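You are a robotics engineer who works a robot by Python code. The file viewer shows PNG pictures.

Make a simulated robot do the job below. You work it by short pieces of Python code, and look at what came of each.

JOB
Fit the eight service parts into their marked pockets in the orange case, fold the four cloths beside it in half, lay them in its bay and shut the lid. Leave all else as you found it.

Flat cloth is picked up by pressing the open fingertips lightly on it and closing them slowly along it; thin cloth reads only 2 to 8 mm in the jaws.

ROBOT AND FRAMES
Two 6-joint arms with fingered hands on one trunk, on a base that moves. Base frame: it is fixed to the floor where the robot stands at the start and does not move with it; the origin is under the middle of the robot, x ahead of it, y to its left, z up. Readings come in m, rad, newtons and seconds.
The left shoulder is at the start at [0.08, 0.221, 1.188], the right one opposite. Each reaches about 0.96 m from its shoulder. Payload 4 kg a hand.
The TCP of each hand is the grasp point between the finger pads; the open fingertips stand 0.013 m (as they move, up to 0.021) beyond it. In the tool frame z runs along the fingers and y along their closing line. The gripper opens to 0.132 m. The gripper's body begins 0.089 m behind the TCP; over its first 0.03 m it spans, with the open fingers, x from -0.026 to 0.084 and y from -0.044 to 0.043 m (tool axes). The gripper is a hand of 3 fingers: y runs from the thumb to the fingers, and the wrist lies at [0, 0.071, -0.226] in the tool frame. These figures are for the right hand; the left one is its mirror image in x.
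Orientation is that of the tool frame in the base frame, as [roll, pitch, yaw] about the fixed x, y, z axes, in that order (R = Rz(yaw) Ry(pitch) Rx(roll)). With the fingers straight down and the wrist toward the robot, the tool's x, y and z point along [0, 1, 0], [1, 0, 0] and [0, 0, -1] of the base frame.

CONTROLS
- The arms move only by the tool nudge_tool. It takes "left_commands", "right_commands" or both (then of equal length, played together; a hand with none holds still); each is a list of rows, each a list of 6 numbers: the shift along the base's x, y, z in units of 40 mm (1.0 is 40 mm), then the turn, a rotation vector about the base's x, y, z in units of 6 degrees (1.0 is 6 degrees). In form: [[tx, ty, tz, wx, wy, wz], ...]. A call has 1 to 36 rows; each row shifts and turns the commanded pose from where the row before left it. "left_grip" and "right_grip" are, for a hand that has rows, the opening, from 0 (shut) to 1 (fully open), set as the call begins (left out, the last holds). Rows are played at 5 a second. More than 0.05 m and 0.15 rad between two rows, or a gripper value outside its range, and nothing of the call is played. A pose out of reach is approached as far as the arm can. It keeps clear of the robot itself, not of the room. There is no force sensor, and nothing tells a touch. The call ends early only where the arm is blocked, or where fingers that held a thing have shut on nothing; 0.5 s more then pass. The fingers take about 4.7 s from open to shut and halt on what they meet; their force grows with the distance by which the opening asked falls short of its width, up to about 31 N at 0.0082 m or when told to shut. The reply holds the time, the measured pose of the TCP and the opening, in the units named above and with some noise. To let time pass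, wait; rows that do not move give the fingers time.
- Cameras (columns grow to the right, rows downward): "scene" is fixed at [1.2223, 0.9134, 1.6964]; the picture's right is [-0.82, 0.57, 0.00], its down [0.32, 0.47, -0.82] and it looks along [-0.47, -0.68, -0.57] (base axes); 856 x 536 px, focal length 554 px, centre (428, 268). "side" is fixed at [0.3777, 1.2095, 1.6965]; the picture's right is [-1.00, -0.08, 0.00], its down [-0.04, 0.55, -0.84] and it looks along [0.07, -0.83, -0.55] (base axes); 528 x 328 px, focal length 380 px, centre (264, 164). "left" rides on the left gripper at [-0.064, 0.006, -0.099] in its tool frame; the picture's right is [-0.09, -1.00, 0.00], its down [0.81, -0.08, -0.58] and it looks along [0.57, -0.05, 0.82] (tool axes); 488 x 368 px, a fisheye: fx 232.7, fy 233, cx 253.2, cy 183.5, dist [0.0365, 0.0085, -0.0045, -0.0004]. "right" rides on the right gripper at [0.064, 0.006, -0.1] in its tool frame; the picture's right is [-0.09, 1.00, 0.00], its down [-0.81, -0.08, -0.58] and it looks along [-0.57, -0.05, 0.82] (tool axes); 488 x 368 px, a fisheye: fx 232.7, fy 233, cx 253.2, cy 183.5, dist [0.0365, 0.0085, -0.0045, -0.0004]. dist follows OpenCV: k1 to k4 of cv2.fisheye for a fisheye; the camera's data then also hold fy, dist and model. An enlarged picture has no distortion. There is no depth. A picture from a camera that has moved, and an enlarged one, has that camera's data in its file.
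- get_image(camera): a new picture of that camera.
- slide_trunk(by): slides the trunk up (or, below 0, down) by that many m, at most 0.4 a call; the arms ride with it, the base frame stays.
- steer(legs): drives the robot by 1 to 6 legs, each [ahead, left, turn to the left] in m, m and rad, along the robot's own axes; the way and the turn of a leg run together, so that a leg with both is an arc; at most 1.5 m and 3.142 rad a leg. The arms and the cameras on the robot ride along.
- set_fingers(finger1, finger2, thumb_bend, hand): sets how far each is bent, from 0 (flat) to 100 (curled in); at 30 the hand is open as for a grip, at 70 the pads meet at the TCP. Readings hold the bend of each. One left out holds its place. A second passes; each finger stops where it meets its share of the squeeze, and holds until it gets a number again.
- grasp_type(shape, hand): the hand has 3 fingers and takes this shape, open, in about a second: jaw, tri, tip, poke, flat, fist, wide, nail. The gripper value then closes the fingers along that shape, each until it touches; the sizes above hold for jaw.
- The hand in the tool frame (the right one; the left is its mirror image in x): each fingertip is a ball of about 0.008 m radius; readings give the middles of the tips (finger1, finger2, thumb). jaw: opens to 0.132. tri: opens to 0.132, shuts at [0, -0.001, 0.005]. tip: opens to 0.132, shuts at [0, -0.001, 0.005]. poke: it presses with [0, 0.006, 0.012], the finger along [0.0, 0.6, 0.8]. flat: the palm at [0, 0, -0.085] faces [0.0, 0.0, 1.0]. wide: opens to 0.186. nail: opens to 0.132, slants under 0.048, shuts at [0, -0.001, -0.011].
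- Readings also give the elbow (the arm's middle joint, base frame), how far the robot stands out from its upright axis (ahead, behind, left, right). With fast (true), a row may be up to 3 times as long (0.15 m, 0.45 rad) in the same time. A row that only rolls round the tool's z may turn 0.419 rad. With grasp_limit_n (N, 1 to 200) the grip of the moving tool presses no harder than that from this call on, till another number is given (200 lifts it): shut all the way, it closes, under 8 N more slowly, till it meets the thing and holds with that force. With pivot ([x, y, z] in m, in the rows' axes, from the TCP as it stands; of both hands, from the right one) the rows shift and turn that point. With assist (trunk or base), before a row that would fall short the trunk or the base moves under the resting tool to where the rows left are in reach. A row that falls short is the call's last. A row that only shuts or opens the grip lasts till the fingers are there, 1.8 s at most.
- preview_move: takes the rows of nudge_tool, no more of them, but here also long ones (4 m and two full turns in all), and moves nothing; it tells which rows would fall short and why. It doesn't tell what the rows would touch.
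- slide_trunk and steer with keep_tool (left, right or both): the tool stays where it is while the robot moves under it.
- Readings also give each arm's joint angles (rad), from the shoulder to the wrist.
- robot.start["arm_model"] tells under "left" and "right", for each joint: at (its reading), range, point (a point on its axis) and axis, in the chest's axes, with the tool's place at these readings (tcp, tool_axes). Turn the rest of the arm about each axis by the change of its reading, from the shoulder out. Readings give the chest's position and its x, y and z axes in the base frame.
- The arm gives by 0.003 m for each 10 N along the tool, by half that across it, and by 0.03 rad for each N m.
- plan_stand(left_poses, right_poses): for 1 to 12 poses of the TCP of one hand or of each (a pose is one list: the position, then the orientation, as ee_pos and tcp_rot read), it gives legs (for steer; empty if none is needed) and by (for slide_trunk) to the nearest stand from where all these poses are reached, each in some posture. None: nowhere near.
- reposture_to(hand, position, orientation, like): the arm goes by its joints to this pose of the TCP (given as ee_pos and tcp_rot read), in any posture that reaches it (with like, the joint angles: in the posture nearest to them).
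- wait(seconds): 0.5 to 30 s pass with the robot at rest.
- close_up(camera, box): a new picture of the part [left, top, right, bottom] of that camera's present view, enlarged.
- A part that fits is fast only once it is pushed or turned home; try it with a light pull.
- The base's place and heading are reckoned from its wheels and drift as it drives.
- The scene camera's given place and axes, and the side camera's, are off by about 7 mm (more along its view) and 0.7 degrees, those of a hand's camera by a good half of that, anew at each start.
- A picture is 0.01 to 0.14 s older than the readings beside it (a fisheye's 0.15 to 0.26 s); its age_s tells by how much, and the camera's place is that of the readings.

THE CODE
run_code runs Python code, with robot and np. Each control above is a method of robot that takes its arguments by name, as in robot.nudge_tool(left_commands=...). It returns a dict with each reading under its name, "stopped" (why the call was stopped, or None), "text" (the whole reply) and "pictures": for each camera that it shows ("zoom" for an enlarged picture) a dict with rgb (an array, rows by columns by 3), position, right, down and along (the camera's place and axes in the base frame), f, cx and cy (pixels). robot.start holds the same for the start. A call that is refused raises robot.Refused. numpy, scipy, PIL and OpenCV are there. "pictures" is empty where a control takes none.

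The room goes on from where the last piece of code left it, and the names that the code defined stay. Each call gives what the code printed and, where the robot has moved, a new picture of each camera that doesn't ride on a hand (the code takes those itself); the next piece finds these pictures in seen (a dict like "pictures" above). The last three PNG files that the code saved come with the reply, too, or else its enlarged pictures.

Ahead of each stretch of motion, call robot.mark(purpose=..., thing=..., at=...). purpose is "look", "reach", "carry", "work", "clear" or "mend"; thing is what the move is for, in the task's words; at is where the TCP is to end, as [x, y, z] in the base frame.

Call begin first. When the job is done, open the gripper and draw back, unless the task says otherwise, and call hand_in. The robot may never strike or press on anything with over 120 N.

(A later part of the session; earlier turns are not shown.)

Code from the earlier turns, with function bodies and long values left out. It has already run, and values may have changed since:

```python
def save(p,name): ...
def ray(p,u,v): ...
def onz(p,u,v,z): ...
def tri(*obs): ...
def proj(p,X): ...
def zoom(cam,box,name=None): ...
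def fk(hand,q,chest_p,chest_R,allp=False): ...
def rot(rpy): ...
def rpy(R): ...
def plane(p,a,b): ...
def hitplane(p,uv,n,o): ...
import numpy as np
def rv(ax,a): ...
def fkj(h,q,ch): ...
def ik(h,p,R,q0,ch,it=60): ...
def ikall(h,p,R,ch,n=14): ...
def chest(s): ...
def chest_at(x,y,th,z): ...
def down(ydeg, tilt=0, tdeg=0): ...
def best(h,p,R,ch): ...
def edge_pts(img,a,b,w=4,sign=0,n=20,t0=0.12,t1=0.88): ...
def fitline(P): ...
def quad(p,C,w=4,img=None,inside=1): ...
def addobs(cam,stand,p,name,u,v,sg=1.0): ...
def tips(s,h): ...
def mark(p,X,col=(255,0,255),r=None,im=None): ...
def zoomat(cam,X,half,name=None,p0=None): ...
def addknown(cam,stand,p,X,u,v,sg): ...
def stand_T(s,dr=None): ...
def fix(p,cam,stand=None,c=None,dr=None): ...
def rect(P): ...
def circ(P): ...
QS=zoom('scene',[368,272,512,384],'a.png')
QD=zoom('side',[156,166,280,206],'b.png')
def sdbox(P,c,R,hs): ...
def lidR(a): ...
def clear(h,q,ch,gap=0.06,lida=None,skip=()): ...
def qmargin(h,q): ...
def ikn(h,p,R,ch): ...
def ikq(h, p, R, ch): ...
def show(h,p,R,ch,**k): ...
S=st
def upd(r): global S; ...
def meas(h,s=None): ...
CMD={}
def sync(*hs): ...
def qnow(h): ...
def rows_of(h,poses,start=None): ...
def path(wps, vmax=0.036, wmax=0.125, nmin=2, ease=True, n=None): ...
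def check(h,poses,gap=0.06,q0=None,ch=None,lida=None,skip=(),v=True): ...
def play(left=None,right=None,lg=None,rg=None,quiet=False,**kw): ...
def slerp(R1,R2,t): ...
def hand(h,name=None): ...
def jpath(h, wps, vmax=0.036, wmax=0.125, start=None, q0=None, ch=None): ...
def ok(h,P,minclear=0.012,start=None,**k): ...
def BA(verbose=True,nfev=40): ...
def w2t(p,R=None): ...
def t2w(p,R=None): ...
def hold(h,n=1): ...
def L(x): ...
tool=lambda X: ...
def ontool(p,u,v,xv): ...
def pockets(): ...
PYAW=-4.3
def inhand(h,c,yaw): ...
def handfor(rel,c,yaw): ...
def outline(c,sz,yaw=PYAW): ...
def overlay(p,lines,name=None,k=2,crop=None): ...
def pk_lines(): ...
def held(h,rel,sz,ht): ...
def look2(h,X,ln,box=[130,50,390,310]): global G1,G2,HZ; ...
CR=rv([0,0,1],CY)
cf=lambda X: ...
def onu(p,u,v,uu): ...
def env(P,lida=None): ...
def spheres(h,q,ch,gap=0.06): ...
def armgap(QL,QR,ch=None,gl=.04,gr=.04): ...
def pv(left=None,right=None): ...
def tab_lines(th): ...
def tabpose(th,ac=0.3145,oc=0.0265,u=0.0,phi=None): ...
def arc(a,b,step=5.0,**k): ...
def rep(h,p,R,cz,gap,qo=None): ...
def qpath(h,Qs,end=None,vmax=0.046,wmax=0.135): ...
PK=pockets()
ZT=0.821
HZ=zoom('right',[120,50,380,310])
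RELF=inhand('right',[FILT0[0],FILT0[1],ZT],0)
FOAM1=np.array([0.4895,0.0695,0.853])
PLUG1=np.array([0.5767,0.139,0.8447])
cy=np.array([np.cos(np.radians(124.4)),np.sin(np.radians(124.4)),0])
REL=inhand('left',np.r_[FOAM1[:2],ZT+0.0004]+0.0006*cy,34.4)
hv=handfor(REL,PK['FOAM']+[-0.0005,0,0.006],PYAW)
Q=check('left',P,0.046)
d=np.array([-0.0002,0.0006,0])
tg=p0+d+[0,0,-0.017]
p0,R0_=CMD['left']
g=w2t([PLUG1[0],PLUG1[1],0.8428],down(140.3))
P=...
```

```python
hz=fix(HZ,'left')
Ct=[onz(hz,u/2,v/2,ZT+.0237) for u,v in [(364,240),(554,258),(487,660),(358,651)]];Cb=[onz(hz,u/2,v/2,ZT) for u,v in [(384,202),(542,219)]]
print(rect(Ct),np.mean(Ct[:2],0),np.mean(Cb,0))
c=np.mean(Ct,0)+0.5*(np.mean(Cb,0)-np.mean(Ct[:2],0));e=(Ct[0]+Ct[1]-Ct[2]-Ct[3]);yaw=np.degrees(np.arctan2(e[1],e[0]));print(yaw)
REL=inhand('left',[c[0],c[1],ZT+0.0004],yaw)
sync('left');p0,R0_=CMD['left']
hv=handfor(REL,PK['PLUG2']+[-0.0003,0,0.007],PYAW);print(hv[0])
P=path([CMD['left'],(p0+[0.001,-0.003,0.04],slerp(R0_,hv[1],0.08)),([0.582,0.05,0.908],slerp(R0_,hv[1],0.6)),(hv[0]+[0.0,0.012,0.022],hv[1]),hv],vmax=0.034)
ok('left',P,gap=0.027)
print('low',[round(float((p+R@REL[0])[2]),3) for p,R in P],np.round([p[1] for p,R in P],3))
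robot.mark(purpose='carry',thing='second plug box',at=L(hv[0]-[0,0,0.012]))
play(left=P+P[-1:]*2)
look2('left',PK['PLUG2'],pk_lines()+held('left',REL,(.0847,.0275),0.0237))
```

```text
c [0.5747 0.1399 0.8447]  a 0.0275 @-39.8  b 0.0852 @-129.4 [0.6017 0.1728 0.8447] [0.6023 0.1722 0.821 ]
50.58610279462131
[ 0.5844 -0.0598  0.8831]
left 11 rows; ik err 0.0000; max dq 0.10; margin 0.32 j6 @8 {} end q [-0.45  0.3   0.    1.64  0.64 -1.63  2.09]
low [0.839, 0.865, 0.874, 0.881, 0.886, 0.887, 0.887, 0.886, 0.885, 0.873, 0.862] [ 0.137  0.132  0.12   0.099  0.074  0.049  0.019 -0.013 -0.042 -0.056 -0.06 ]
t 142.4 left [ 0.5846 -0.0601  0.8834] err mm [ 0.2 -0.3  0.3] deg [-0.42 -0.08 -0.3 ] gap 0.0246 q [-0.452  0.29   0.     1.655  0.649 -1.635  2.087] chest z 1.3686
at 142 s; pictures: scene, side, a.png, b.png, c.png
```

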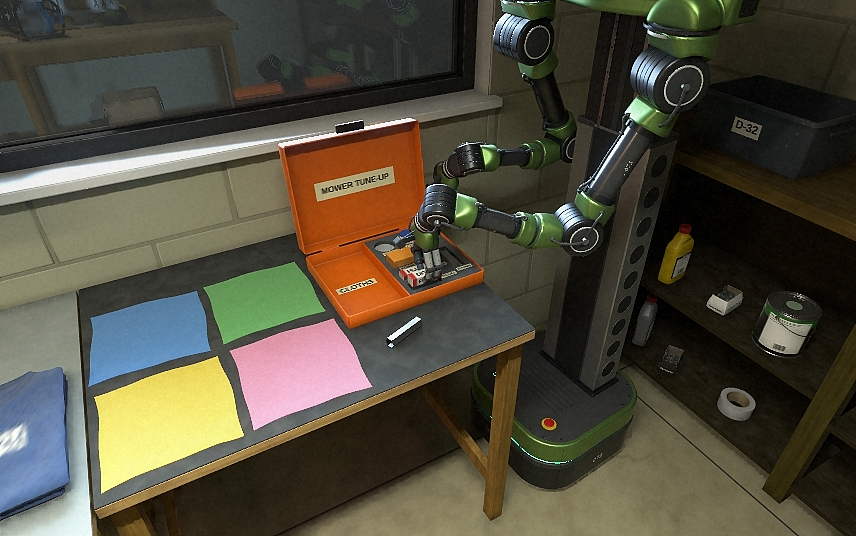

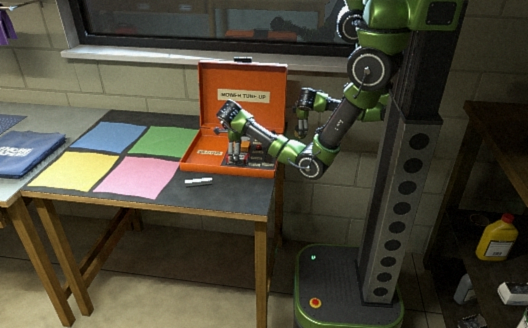

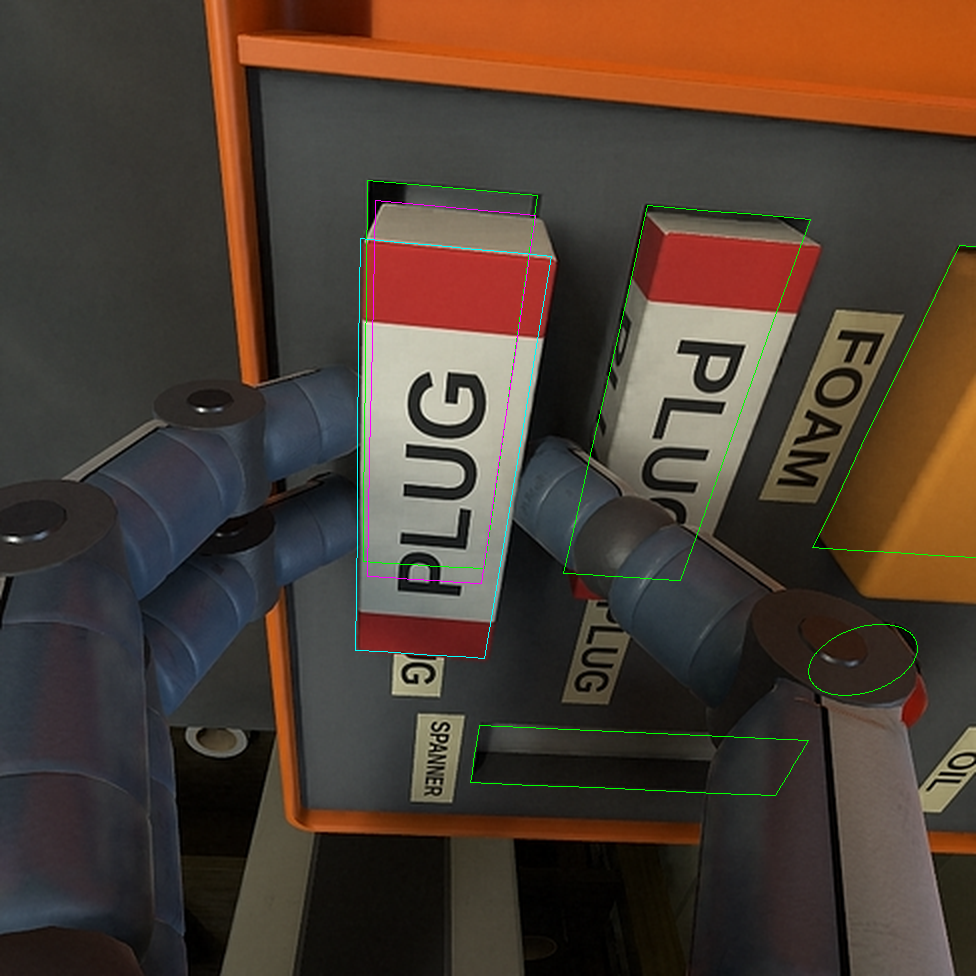

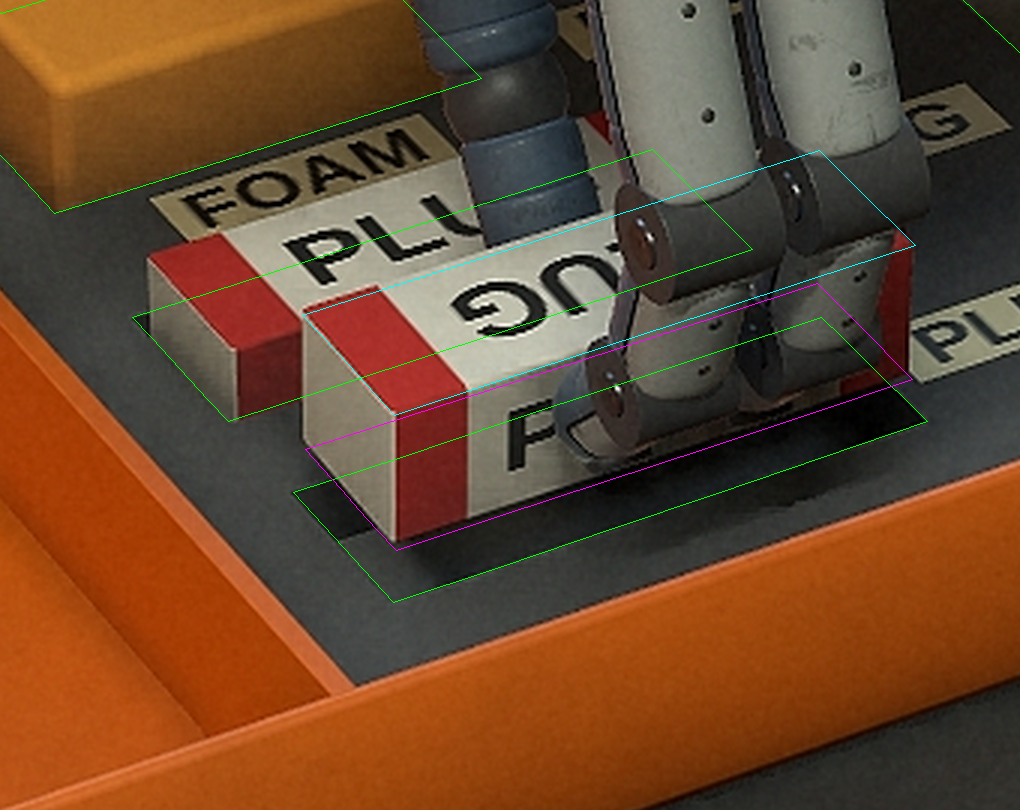

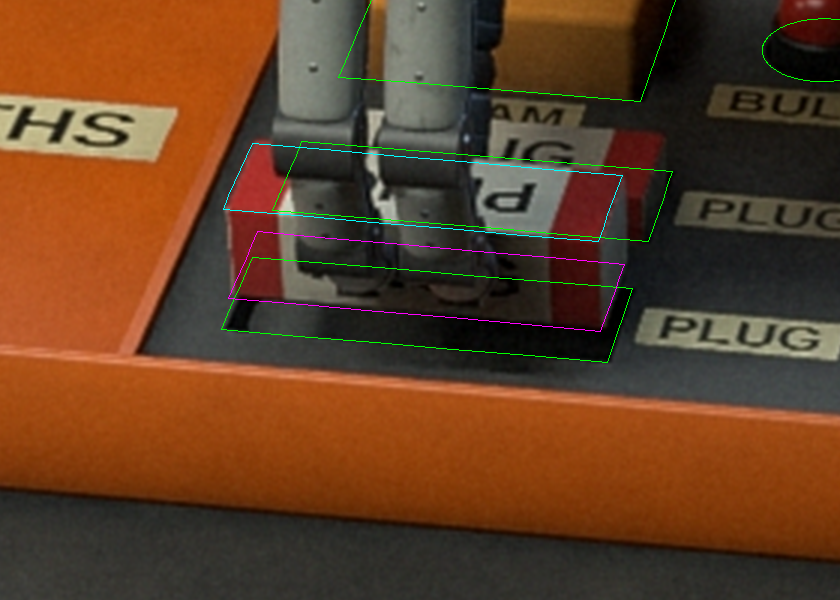

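```python
sync('left');p0,R0_=CMD['left']
d=np.array([0,0.0007,0]);tg=p0+d+[0,0,-0.0118];R1=rv([0,0,1],np.radians(0.2))@R0_
play(left=[(p0+d+[0,0,-0.004],R1),(p0+d+[0,0,-0.008],R1),(tg,R1)])
robot.mark(purpose='clear',thing='second plug box',at=L(tg+[0,0,0.04]))
play(left=hold('left'),lg=0.255)
look2('left',PK['PLUG2'],pk_lines()+[(outline(PK['PLUG2']+[0,0,0.0237-0.0115],(.0847,.0275)),(0,255,255))])
```

```text
t 143.5 left [ 0.5841 -0.0596  0.8717] err mm [-0.5 -0.2  0.1] deg [-0.12 -0.1  -0.2 ] gap 0.0246 q [-0.45   0.279  0.     1.634  0.649 -1.609  2.068] chest z 1.3686
t 145.3 left [ 0.5837 -0.0591  0.8719] err mm [-0.9  0.3  0.3] deg [-0.12 -0.1  -0.2 ] gap 0.0338 q [-0.45   0.278  0.     1.635  0.649 -1.611  2.068] chest z 1.3686
at 145 s; pictures: scene, side, a.png, b.png, c.png
```

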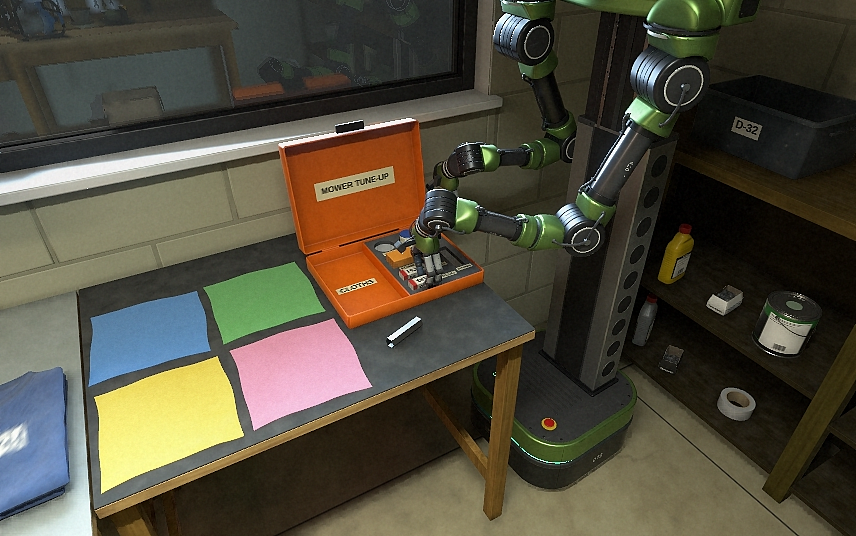

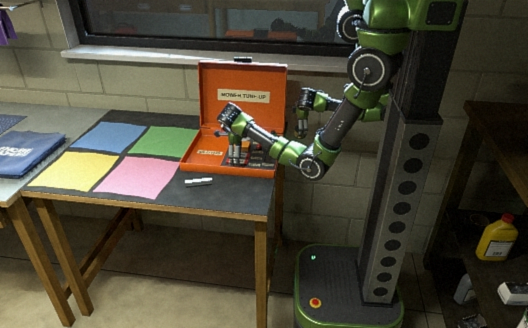

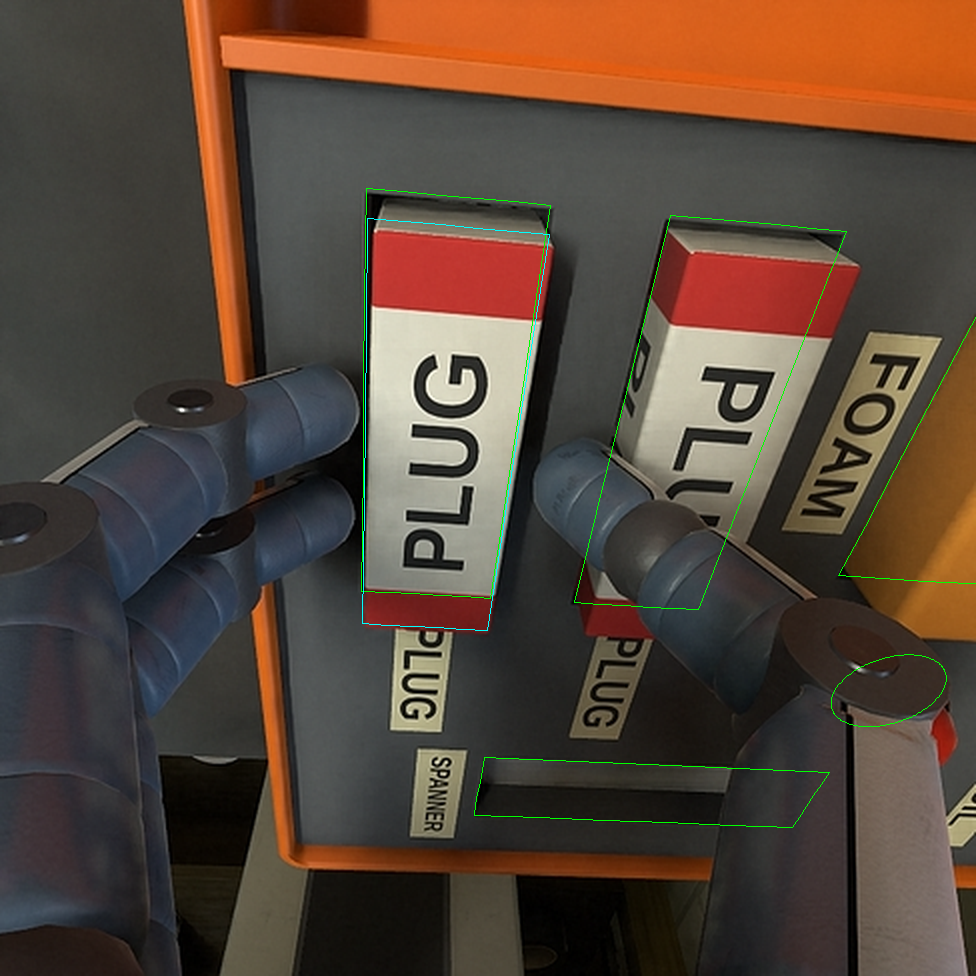

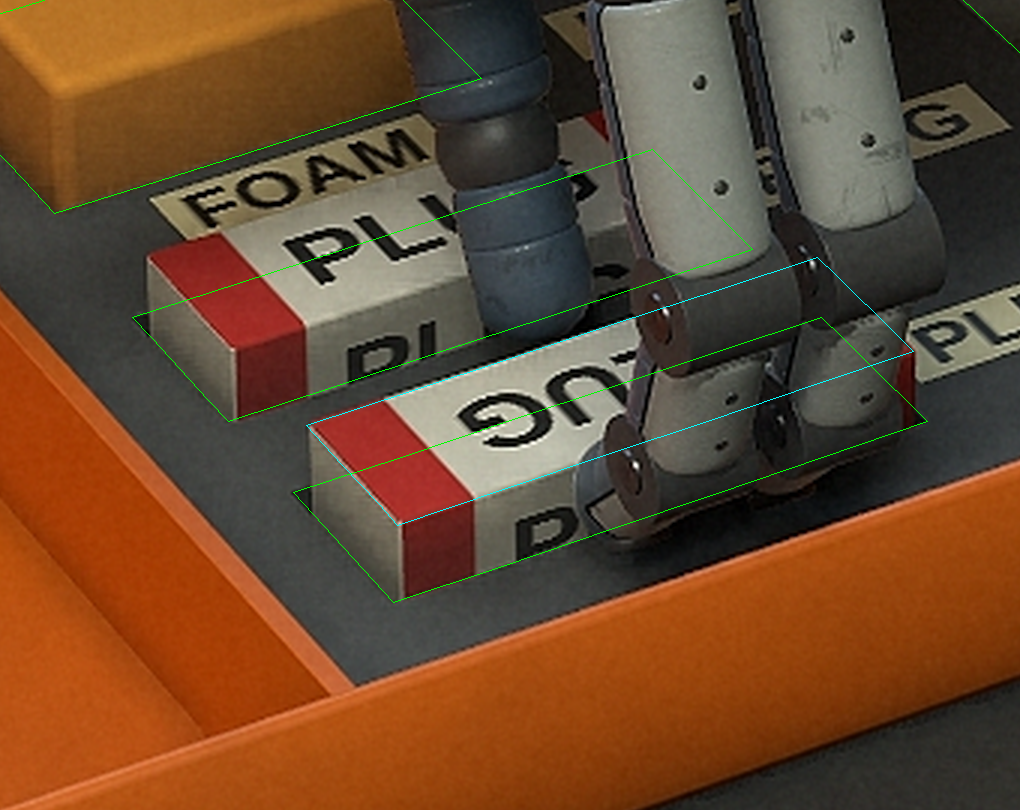

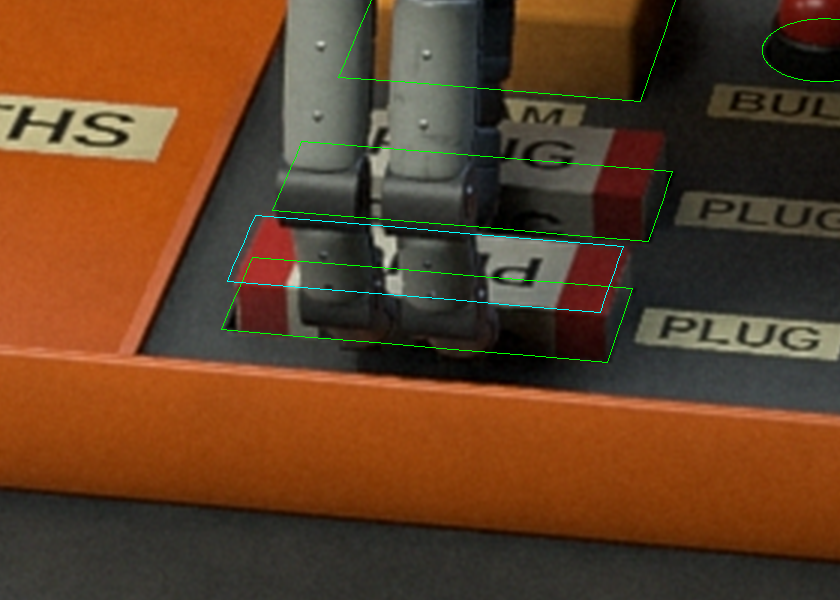

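```python
sync();p0,R0_=CMD['left']
PL_=path([CMD['left'],(p0+[0,0.001,0.035],R0_),([0.595,0.1,0.93],down(92,4,0)),([0.60,0.34,0.93],down(105,6,10))],vmax=0.04)
QL=check('left',PL_,0.034)
hv=handfor(RELF,PK['FILTER']+[0,0,0.006],-17);print(hv[0],rpy(hv[1]))
P=jpath('right',[([0.345,-0.27,0.895],down(125,6,0)),([0.425,-0.175,0.938],down(140,14,10)),([0.53,-0.19,0.942],down(125,9,5)),(hv[0]+[-0.004,0.022,0.036],down(110,3,0)),(hv[0]+[0,0.001,0.015],hv[1]),hv],vmax=0.036)
P=[CMD['right']]*2+P
Q=check('right',P,0.052);print(armgap(QL,Q))
parts=[('oil',PK['OIL'],.018,.9005),('cord',PK['CORD'],.023,.876),('bulb',PK['BULB'],.013,.881)]
def partclear(X):
    X=np.atleast_2d(X);o={}
    for n,c,r,zt in parts:
        d=np.c_[np.linalg.norm(X[:,:2]-c[:2],axis=1)-r,X[:,2]-zt];o[n]=np.linalg.norm(np.maximum(d,0),axis=1)+np.minimum(d.max(1),0)
    o['foam']=sdbox(X,PK['FOAM'],CR,np.array([.035,.025,.021]));o['plug1']=sdbox(X,PK['PLUG1'],CR,np.array([.043,.014,.013]));o['plug2']=sdbox(X,PK['PLUG2'],CR,np.array([.043,.014,.013]))
    return o
ring=RELF[0]+outline([0,0,0],.056)@RELF[1].T;ring=np.vstack([ring,ring+RELF[1][:,2]*.044])
w={}
for (p,R),q in zip(P,Q):
    X=t2w(p)+ring@R.T
    for k,d in {**partclear(X),**env(X)}.items(): w[k]=min(w.get(k,9),d.min())
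    C,r,nm=spheres('right',q,chest(S),0.052)
    for k,d in partclear(C).items(): w['h_'+k]=min(w.get('h_'+k,9),(d-r).min())
print({k:round(float(v),3) for k,v in w.items()});pv(PL_,P);print(np.round([p for p,R in P],3))
```

```text
left 13 rows; ik err 0.0000; max dq 0.09; margin 0.01 j6 @12 {} end q [ 0.44  0.23  0.    1.87  0.8  -2.    1.74]
[ 0.5817 -0.2685  0.8986] [ 3.14    0.     -2.8257]
right 19 rows; ik err 0.0000; max dq 0.14; margin 0.01 j4 @6 {'lid': (0.011, 'fing', 18)} end q [-0.05  0.11  0.    1.94 -0.69 -1.78 -2.08]
(0.223, 'palm', 'wrist', 0)
{'oil': 0.024, 'cord': 0.022, 'bulb': 0.019, 'foam': 0.026, 'plug1': 0.054, 'plug2': 0.093, 'table': 0.04, 'table2': 0.773, 'case': -0.0, 'lid': 0.025, 'wall': 0.104, 'sill': 0.22, 'window': 0.194, 'wallR': 0.232, 'h_oil': 0.018, 'h_cord': 0.029, 'h_bulb': 0.043, 'h_foam': 0.026, 'h_plug1': 0.071, 'h_plug2': 0.104}
[[ 0.325 -0.36   0.86 ]
 [ 0.325 -0.36   0.86 ]
 [ 0.326 -0.35   0.862]
 [ 0.329 -0.33   0.869]
 [ 0.334 -0.309  0.878]
 [ 0.34  -0.288  0.889]
 [ 0.347 -0.266  0.895]
 [ 0.365 -0.243  0.902]
 [ 0.386 -0.218  0.913]
 [ 0.405 -0.194  0.925]
 [ 0.427 -0.174  0.939]
 [ 0.459 -0.168  0.945]
 [ 0.492 -0.174  0.943]
 [ 0.523 -0.186  0.942]
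 [ 0.549 -0.204  0.943]
 [ 0.569 -0.226  0.943]
 [ 0.579 -0.254  0.929]
 [ 0.582 -0.268  0.91 ]
 [ 0.582 -0.269  0.899]]
at 145 s; pictures: scene, side
```

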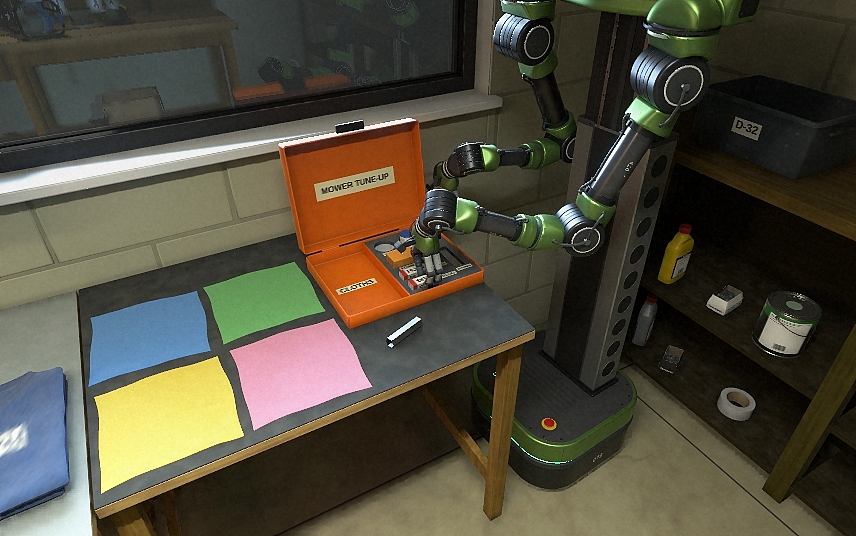

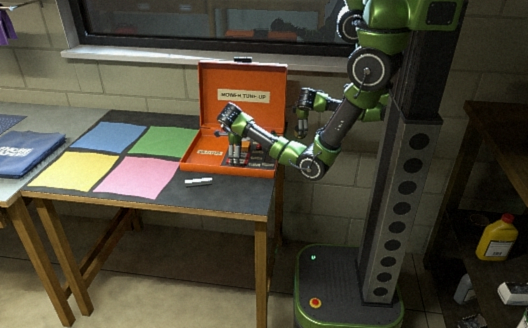

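```python
p0,R0_=CMD['left']
PL_=path([CMD['left'],(p0+[0,0.001,0.035],R0_),([0.605,0.1,0.925],down(100,6,0)),([0.62,0.34,0.925],down(118,11,10))],vmax=0.04)
QL=check('left',PL_,0.034)
P=jpath('right',[([0.35,-0.28,0.882],down(110,1,0)),([0.432,-0.178,0.936],down(134,11,10)),([0.53,-0.19,0.942],down(125,9,5)),(hv[0]+[-0.004,0.022,0.036],down(110,3,0)),(hv[0]+[0,0.001,0.015],hv[1]),hv],vmax=0.036)
P=[CMD['right']]*1+P
Q=check('right',P,0.052);print(armgap(QL,Q))
w={}
for (p,R),q in list(zip(P,Q))[:-2]:
    X=t2w(p)+ring@R.T
    for k,d in {**partclear(X),**env(X)}.items(): w[k]=min(w.get(k,9),d.min())
    C,r,nm=spheres('right',q,chest(S),0.052)
    for k,d in partclear(C).items(): w['h_'+k]=min(w.get('h_'+k,9),(d-r).min())
print({k:round(float(v),3) for k,v in w.items()});assert min(w.values())>0.009
assert min(qmargin('right',q)[0] for q in Q)>0.04 and min(qmargin('left',q)[0] for q in QL)>0.04
pv(PL_,P)
robot.mark(purpose='carry',thing='filter',at=L(hv[0]-[0,0,0.017]))
play(left=PL_,right=P+P[-1:]*2)
look2('right',PK['FILTER'],pk_lines()+held('right',RELF,.056,0.044),[120,50,380,310])
```

```text
left 13 rows; ik err 0.0000; max dq 0.09; margin 0.24 j6 @11 {} end q [ 0.43  0.18  0.    1.9   0.76 -1.77  1.84]
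right 16 rows; ik err 0.0000; max dq 0.11; margin 0.06 j4 @7 {'lid': (0.009, 'fing', 4)} end q [-0.05  0.11  0.    1.94 -0.69 -1.78 -2.08]
(0.223, 'palm', 'wrist', 0)
{'oil': 0.017, 'cord': 0.027, 'bulb': 0.019, 'foam': 0.025, 'plug1': 0.054, 'plug2': 0.096, 'table': 0.043, 'table2': 0.779, 'case': 0.006, 'lid': 0.032, 'wall': 0.104, 'sill': 0.22, 'window': 0.194, 'wallR': 0.232, 'h_oil': 0.01, 'h_cord': 0.053, 'h_bulb': 0.044, 'h_foam': 0.043, 'h_plug1': 0.072, 'h_plug2': 0.104}
Traceback (most recent call last):
  File "code77", line 13, in <module>
    print({k:round(float(v),3) for k,v in w.items()});assert min(w.values())>0.009
                                                             ^^^^^^^^^^^^^^^^^^^^^
AssertionError
at 145 s; pictures: none, as the robot has not moved
```

```python
def carrycheck(h,P,Q,pts,gap,skipend=2):
    w={}
    for (p,R),q in list(zip(P,Q))[:len(P)-skipend]:
        pw,Rw=t2w(p,R);X=pw+pts@Rw.T
        for k,d in {**partclear(X),**env(X)}.items(): w[k]=min(w.get(k,9),d.min())
        C,r,nm=spheres(h,q,chest(S),gap)
        for k,d in partclear(C).items(): w['h_'+k]=min(w.get('h_'+k,9),(d-r).min())
    return {k:round(float(v),3) for k,v in w.items() if v<0.04}
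P=jpath('right',[([0.342,-0.275,0.883],down(106,0,0)),([0.385,-0.19,0.917],down(122,3,10)),([0.445,-0.165,0.94],down(134,10,10)),([0.53,-0.19,0.942],down(125,9,5)),(hv[0]+[-0.004,0.022,0.036],down(110,3,0)),(hv[0]+[0,0.001,0.015],hv[1]),hv],vmax=0.036)
P=[CMD['right']]*1+P
Q=check('right',P,0.052);print(armgap(QL,Q));w=carrycheck('right',P,Q,ring,.052);print(w)
assert min(w.values())>0.011 and min(qmargin('right',q)[0] for q in Q)>0.03
pv(PL_,P)
robot.mark(purpose='carry',thing='filter',at=L(hv[0]-[0,0,0.017]))
play(left=PL_,right=P+P[-1:]*2)
look2('right',PK['FILTER'],pk_lines()+held('right',RELF,.056,0.044),[120,50,380,310])
```

```text
right 17 rows; ik err 0.0000; max dq 0.15; margin 0.07 j4 @6 {'lid': (0.011, 'fing', 16)} end q [-0.05  0.11  0.    1.94 -0.69 -1.78 -2.08]
(0.223, 'palm', 'wrist', 0)
{'cord': 0.026, 'bulb': 0.02, 'foam': 0.026, 'case': 0.017, 'h_oil': 0.033}
t 149.6 left [0.6199 0.3409 0.9248] err mm [-0.1  0.9 -0.2] deg [-0.03  0.21  0.1 ] gap 0.0338 q [ 0.435  0.176  0.     1.916  0.764 -1.777  1.85 ] chest z 1.3686
t 149.6 right [ 0.5814 -0.2677  0.8988] err mm [-0.3  0.8  0.2] deg [ 0.18  0.18 -0.19] gap 0.0499 q [-0.051  0.103  0.     1.955 -0.682 -1.784 -2.079] chest z 1.3686
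at 150 s; pictures: scene, side, a.png, b.png, c.png
```

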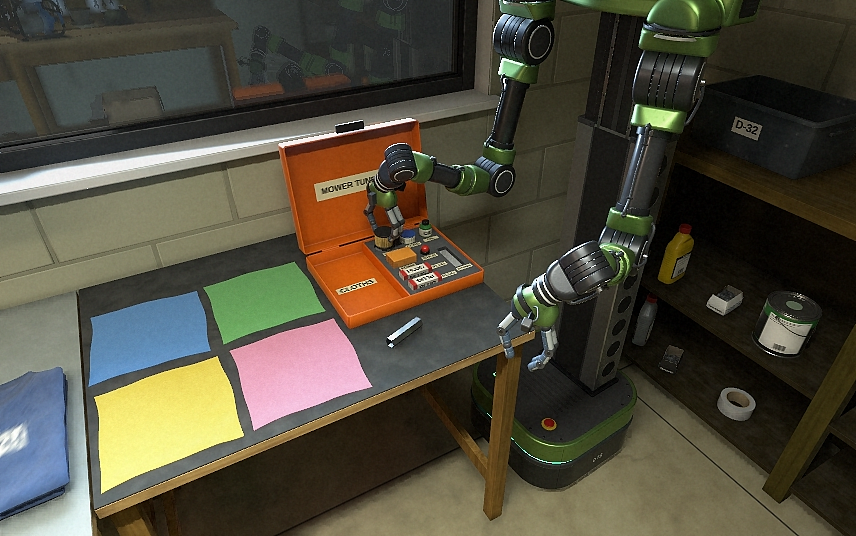

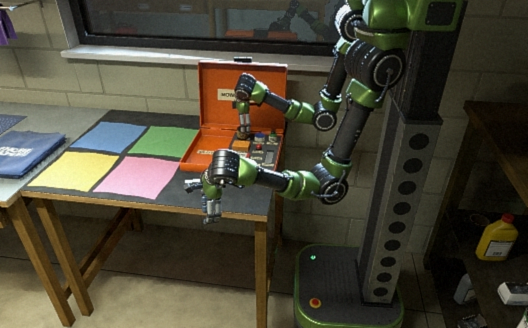

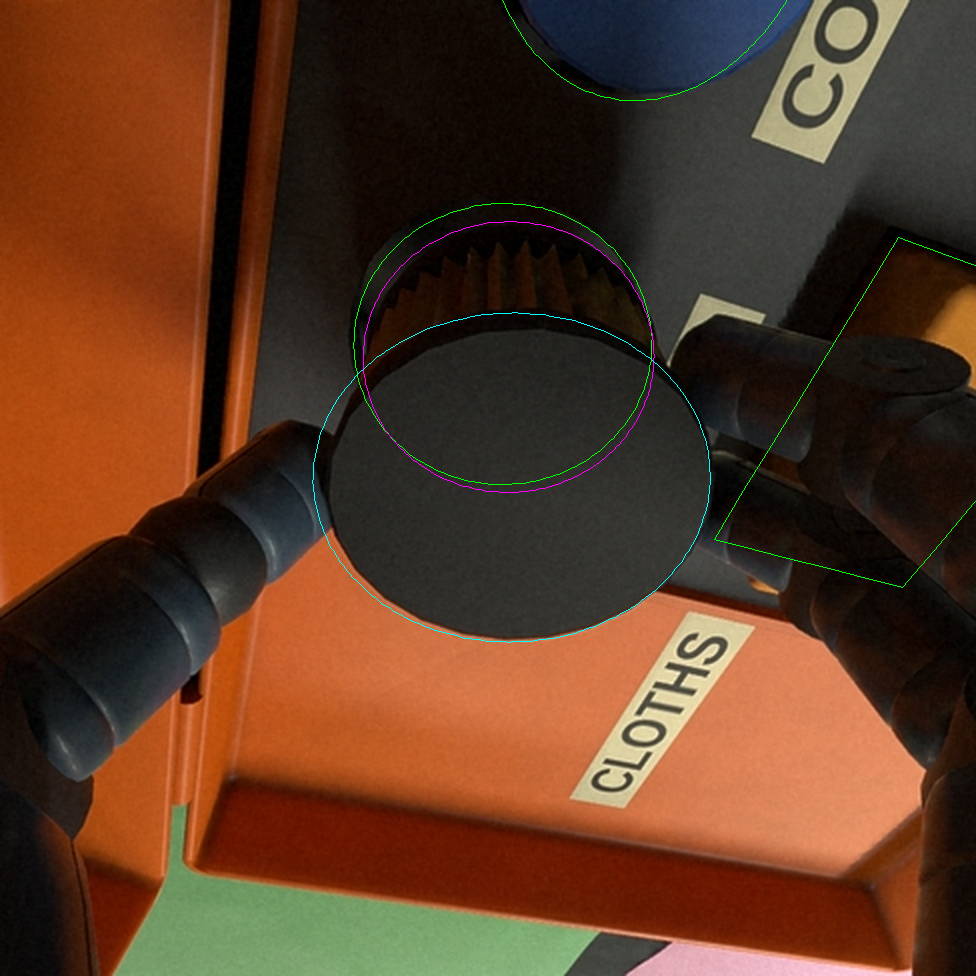

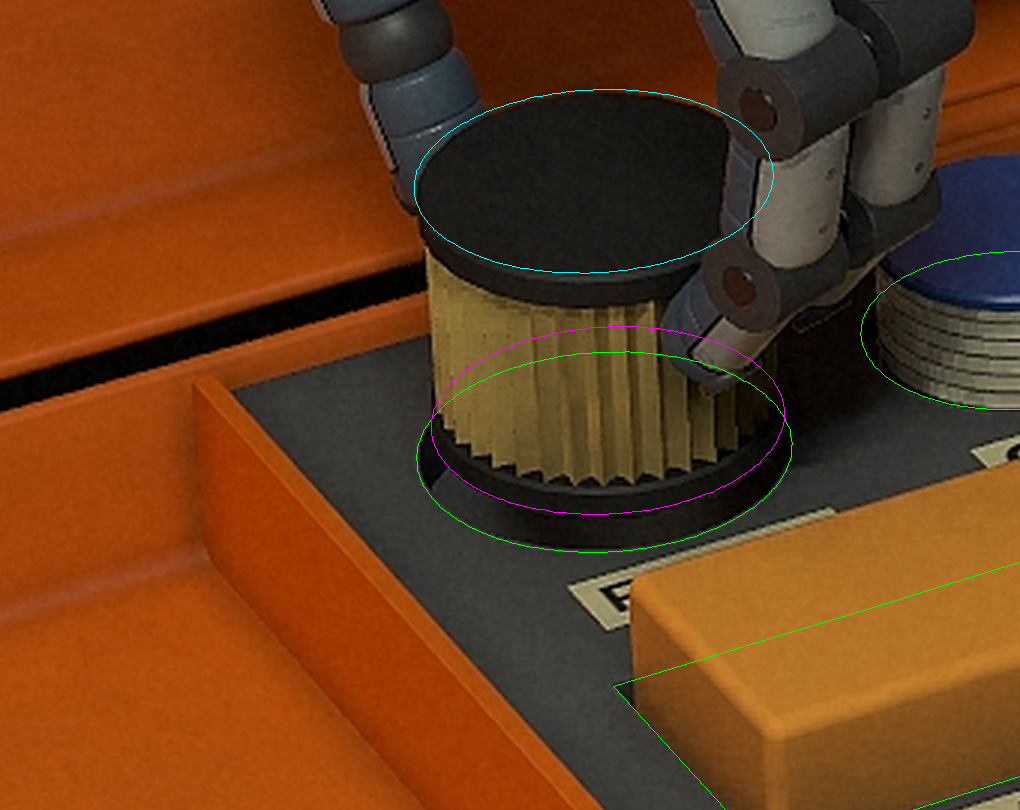

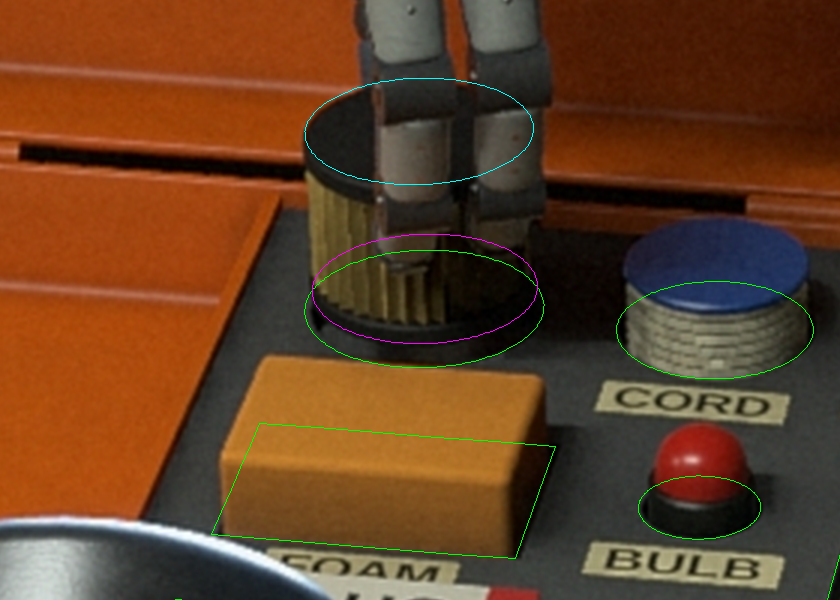

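```python
sync('right');p0,R0_=CMD['right']
d=np.array([0,-0.0015,0]);tg=p0+d+[0,0,-0.0168]
play(right=[(p0+d+[0,0,-0.003],R0_),(p0+d+[0,0,-0.008],R0_),(p0+d+[0,0,-0.013],R0_),(tg,R0_)])
robot.mark(purpose='clear',thing='filter',at=L(tg+[0,0,0.04]))
play(right=hold('right'),rg=0.485)
look2('right',PK['FILTER'],pk_lines()+[(outline(PK['FILTER']+[0,0,0.0435-0.0115],.056),(0,255,255))],[120,50,380,310])
SS=zoom('scene',[340,290,482,379]);SD=zoom('side',[160,160,248,215])
```

```text
t 150.8 right [ 0.5811 -0.2694  0.8815] err mm [-0.3 -0.2 -0.5] deg [ 0.05  0.02 -0.  ] gap 0.0499 q [-0.047  0.086  0.     1.922 -0.675 -1.744 -2.051] chest z 1.3685
t 152.0 right [ 0.581  -0.2694  0.8819] err mm [-0.4 -0.2 -0.1] deg [0. 0. 0.] gap 0.0633 q [-0.047  0.087  0.     1.922 -0.675 -1.744 -2.051] chest z 1.3686
at 152 s; pictures: scene, side, a.png, b.png, c.png
```

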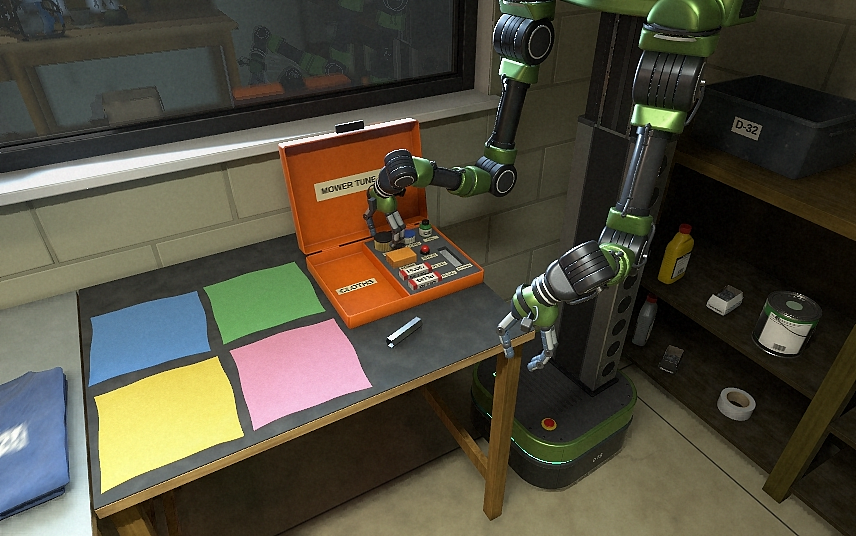

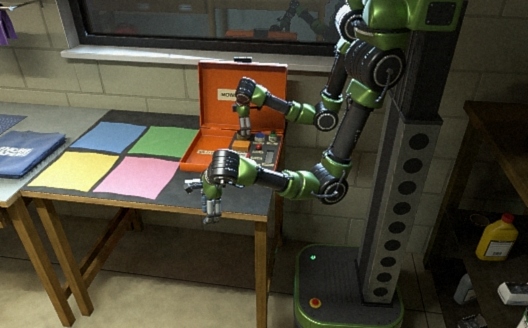

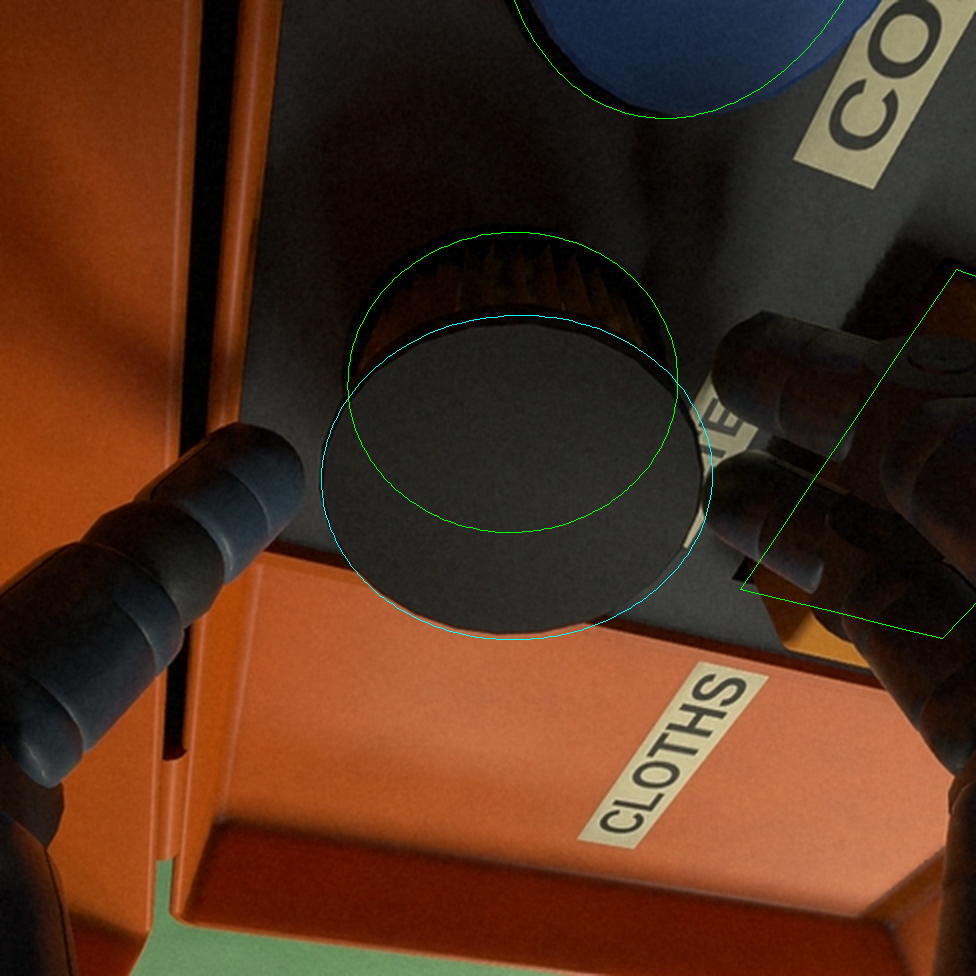

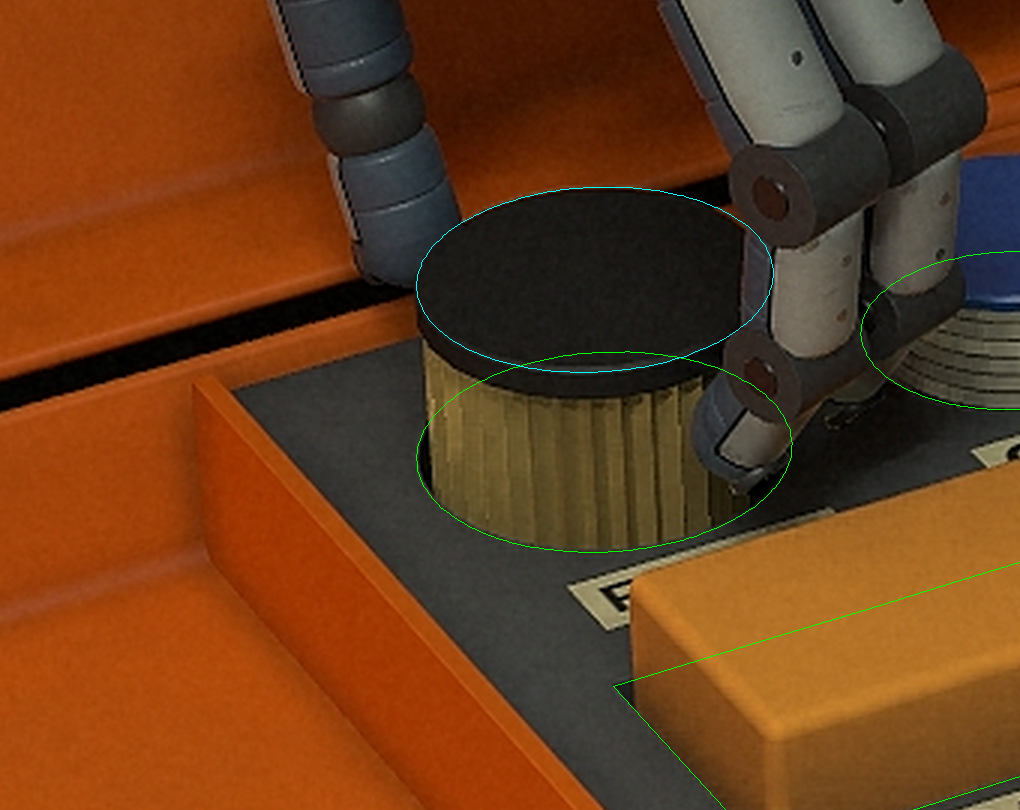

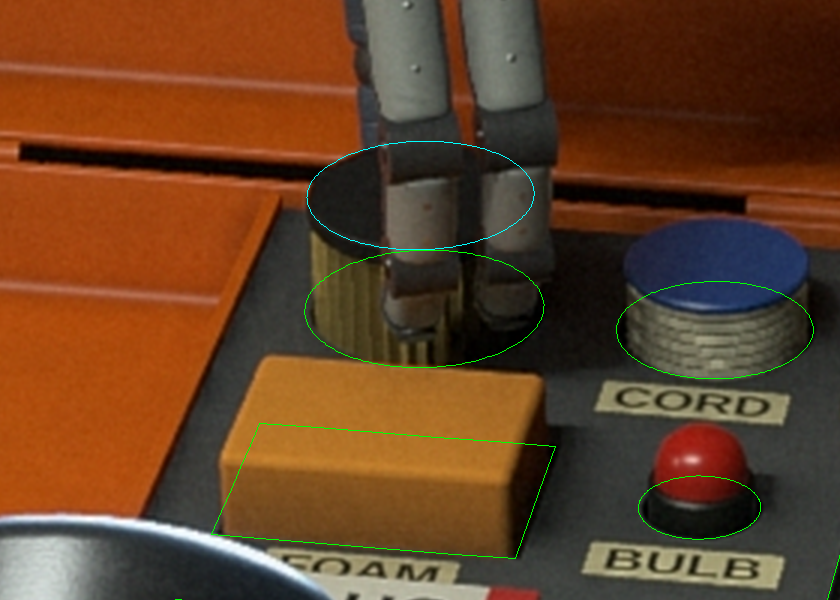

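```python
qs=fix(QS,'scene',0);qd=fix(QD,'side',0)
sp=np.array([tri((qs,*a),(qd,*b))[0] for a,b in [((177,316),(124,141)),((318,214),(237,129)),((336,226),(238,139)),((196,329),(124,152))]]);zt=sp[:,2].mean()
Cs=np.array([onz(qs,*c,zt) for c in [(177,316),(318,214),(336,226),(196,329)]]);print(rect(Cs),zt)
SP=Cs.mean(0);e=Cs[0]+Cs[3]-Cs[1]-Cs[2];SPY=np.degrees(np.arctan2(e[1],e[0]));print(SPY)
sync('right');p0,R0_=CMD['right']
g=w2t([SP[0],SP[1],(zt+ZT)/2+0.001+0.0046],down(SPY+90))
P=jpath('right',[(p0+[0,0.001,0.034],R0_),([0.615,-0.19,0.922],down(112,7,10)),([0.695,0.0,0.90],down(108,4,25)),(g[0]+[0,0,0.03],g[1]),g],vmax=0.036)
Q=check('right',P,0.063);print(armgap([qnow('left')],Q));ok('right',P,gap=.063,minclear=0.0,v=False);print(np.round([p for p,R in P],3))
robot.mark(purpose='reach',thing='plug spanner',at=L(g[0]))
play(right=P)
play(right=hold('right'),rg=0,grasp_limit_n=10);print(S['right_fingertips'])
ln=[(outline(SP,(.1005,.0135),SPY),(0,255,255)),(outline(SP-[0,0,.0117],(.1005,.027),SPY),(255,0,255))]
look2('right',SP,ln,[120,30,400,310])
```

```text
c [0.7167 0.056  0.844 ]  a 0.1006 @-164.9  b 0.0132 @101.2 0.843983438509941
15.091119211156357
right 14 rows; ik err 0.0001; max dq 0.27; margin 0.16 j6 @9 {'lid': (0.012, 'fing', 0)} end q [-0.57  0.84  0.    0.59 -0.66 -1.66 -1.25]
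(0.132, 'fing', 'wrist', 13)
[[ 0.58  -0.269  0.901]
 [ 0.592 -0.254  0.92 ]
 [ 0.605 -0.222  0.921]
 [ 0.615 -0.19   0.922]
 [ 0.628 -0.158  0.922]
 [ 0.642 -0.127  0.918]
 [ 0.656 -0.096  0.914]
 [ 0.669 -0.064  0.91 ]
 [ 0.681 -0.033  0.905]
 [ 0.694 -0.001  0.9  ]
 [ 0.709  0.029  0.894]
 [ 0.718  0.054  0.876]
 [ 0.718  0.055  0.85 ]
 [ 0.718  0.055  0.838]]
t 156.0 right [0.7186 0.0549 0.8383] err mm [1.  0.3 0.2] deg [-0.08  0.22  0.19] gap 0.0635 q [-0.572  0.824  0.     0.637 -0.663 -1.679 -1.264] chest z 1.3686
t 158.8 right [0.7186 0.0547 0.8391] err mm [1.  0.1 1. ] deg [-0.08  0.22  0.07] gap 0.0225 q [-0.571  0.822  0.     0.639 -0.663 -1.681 -1.264] chest z 1.3686
[[0.0118, 0.0196, 0.0047], [-0.0115, 0.0189, 0.0052], [0.0001, -0.0194, 0.004]]
at 159 s; pictures: scene, side, a.png, b.png, c.png
```

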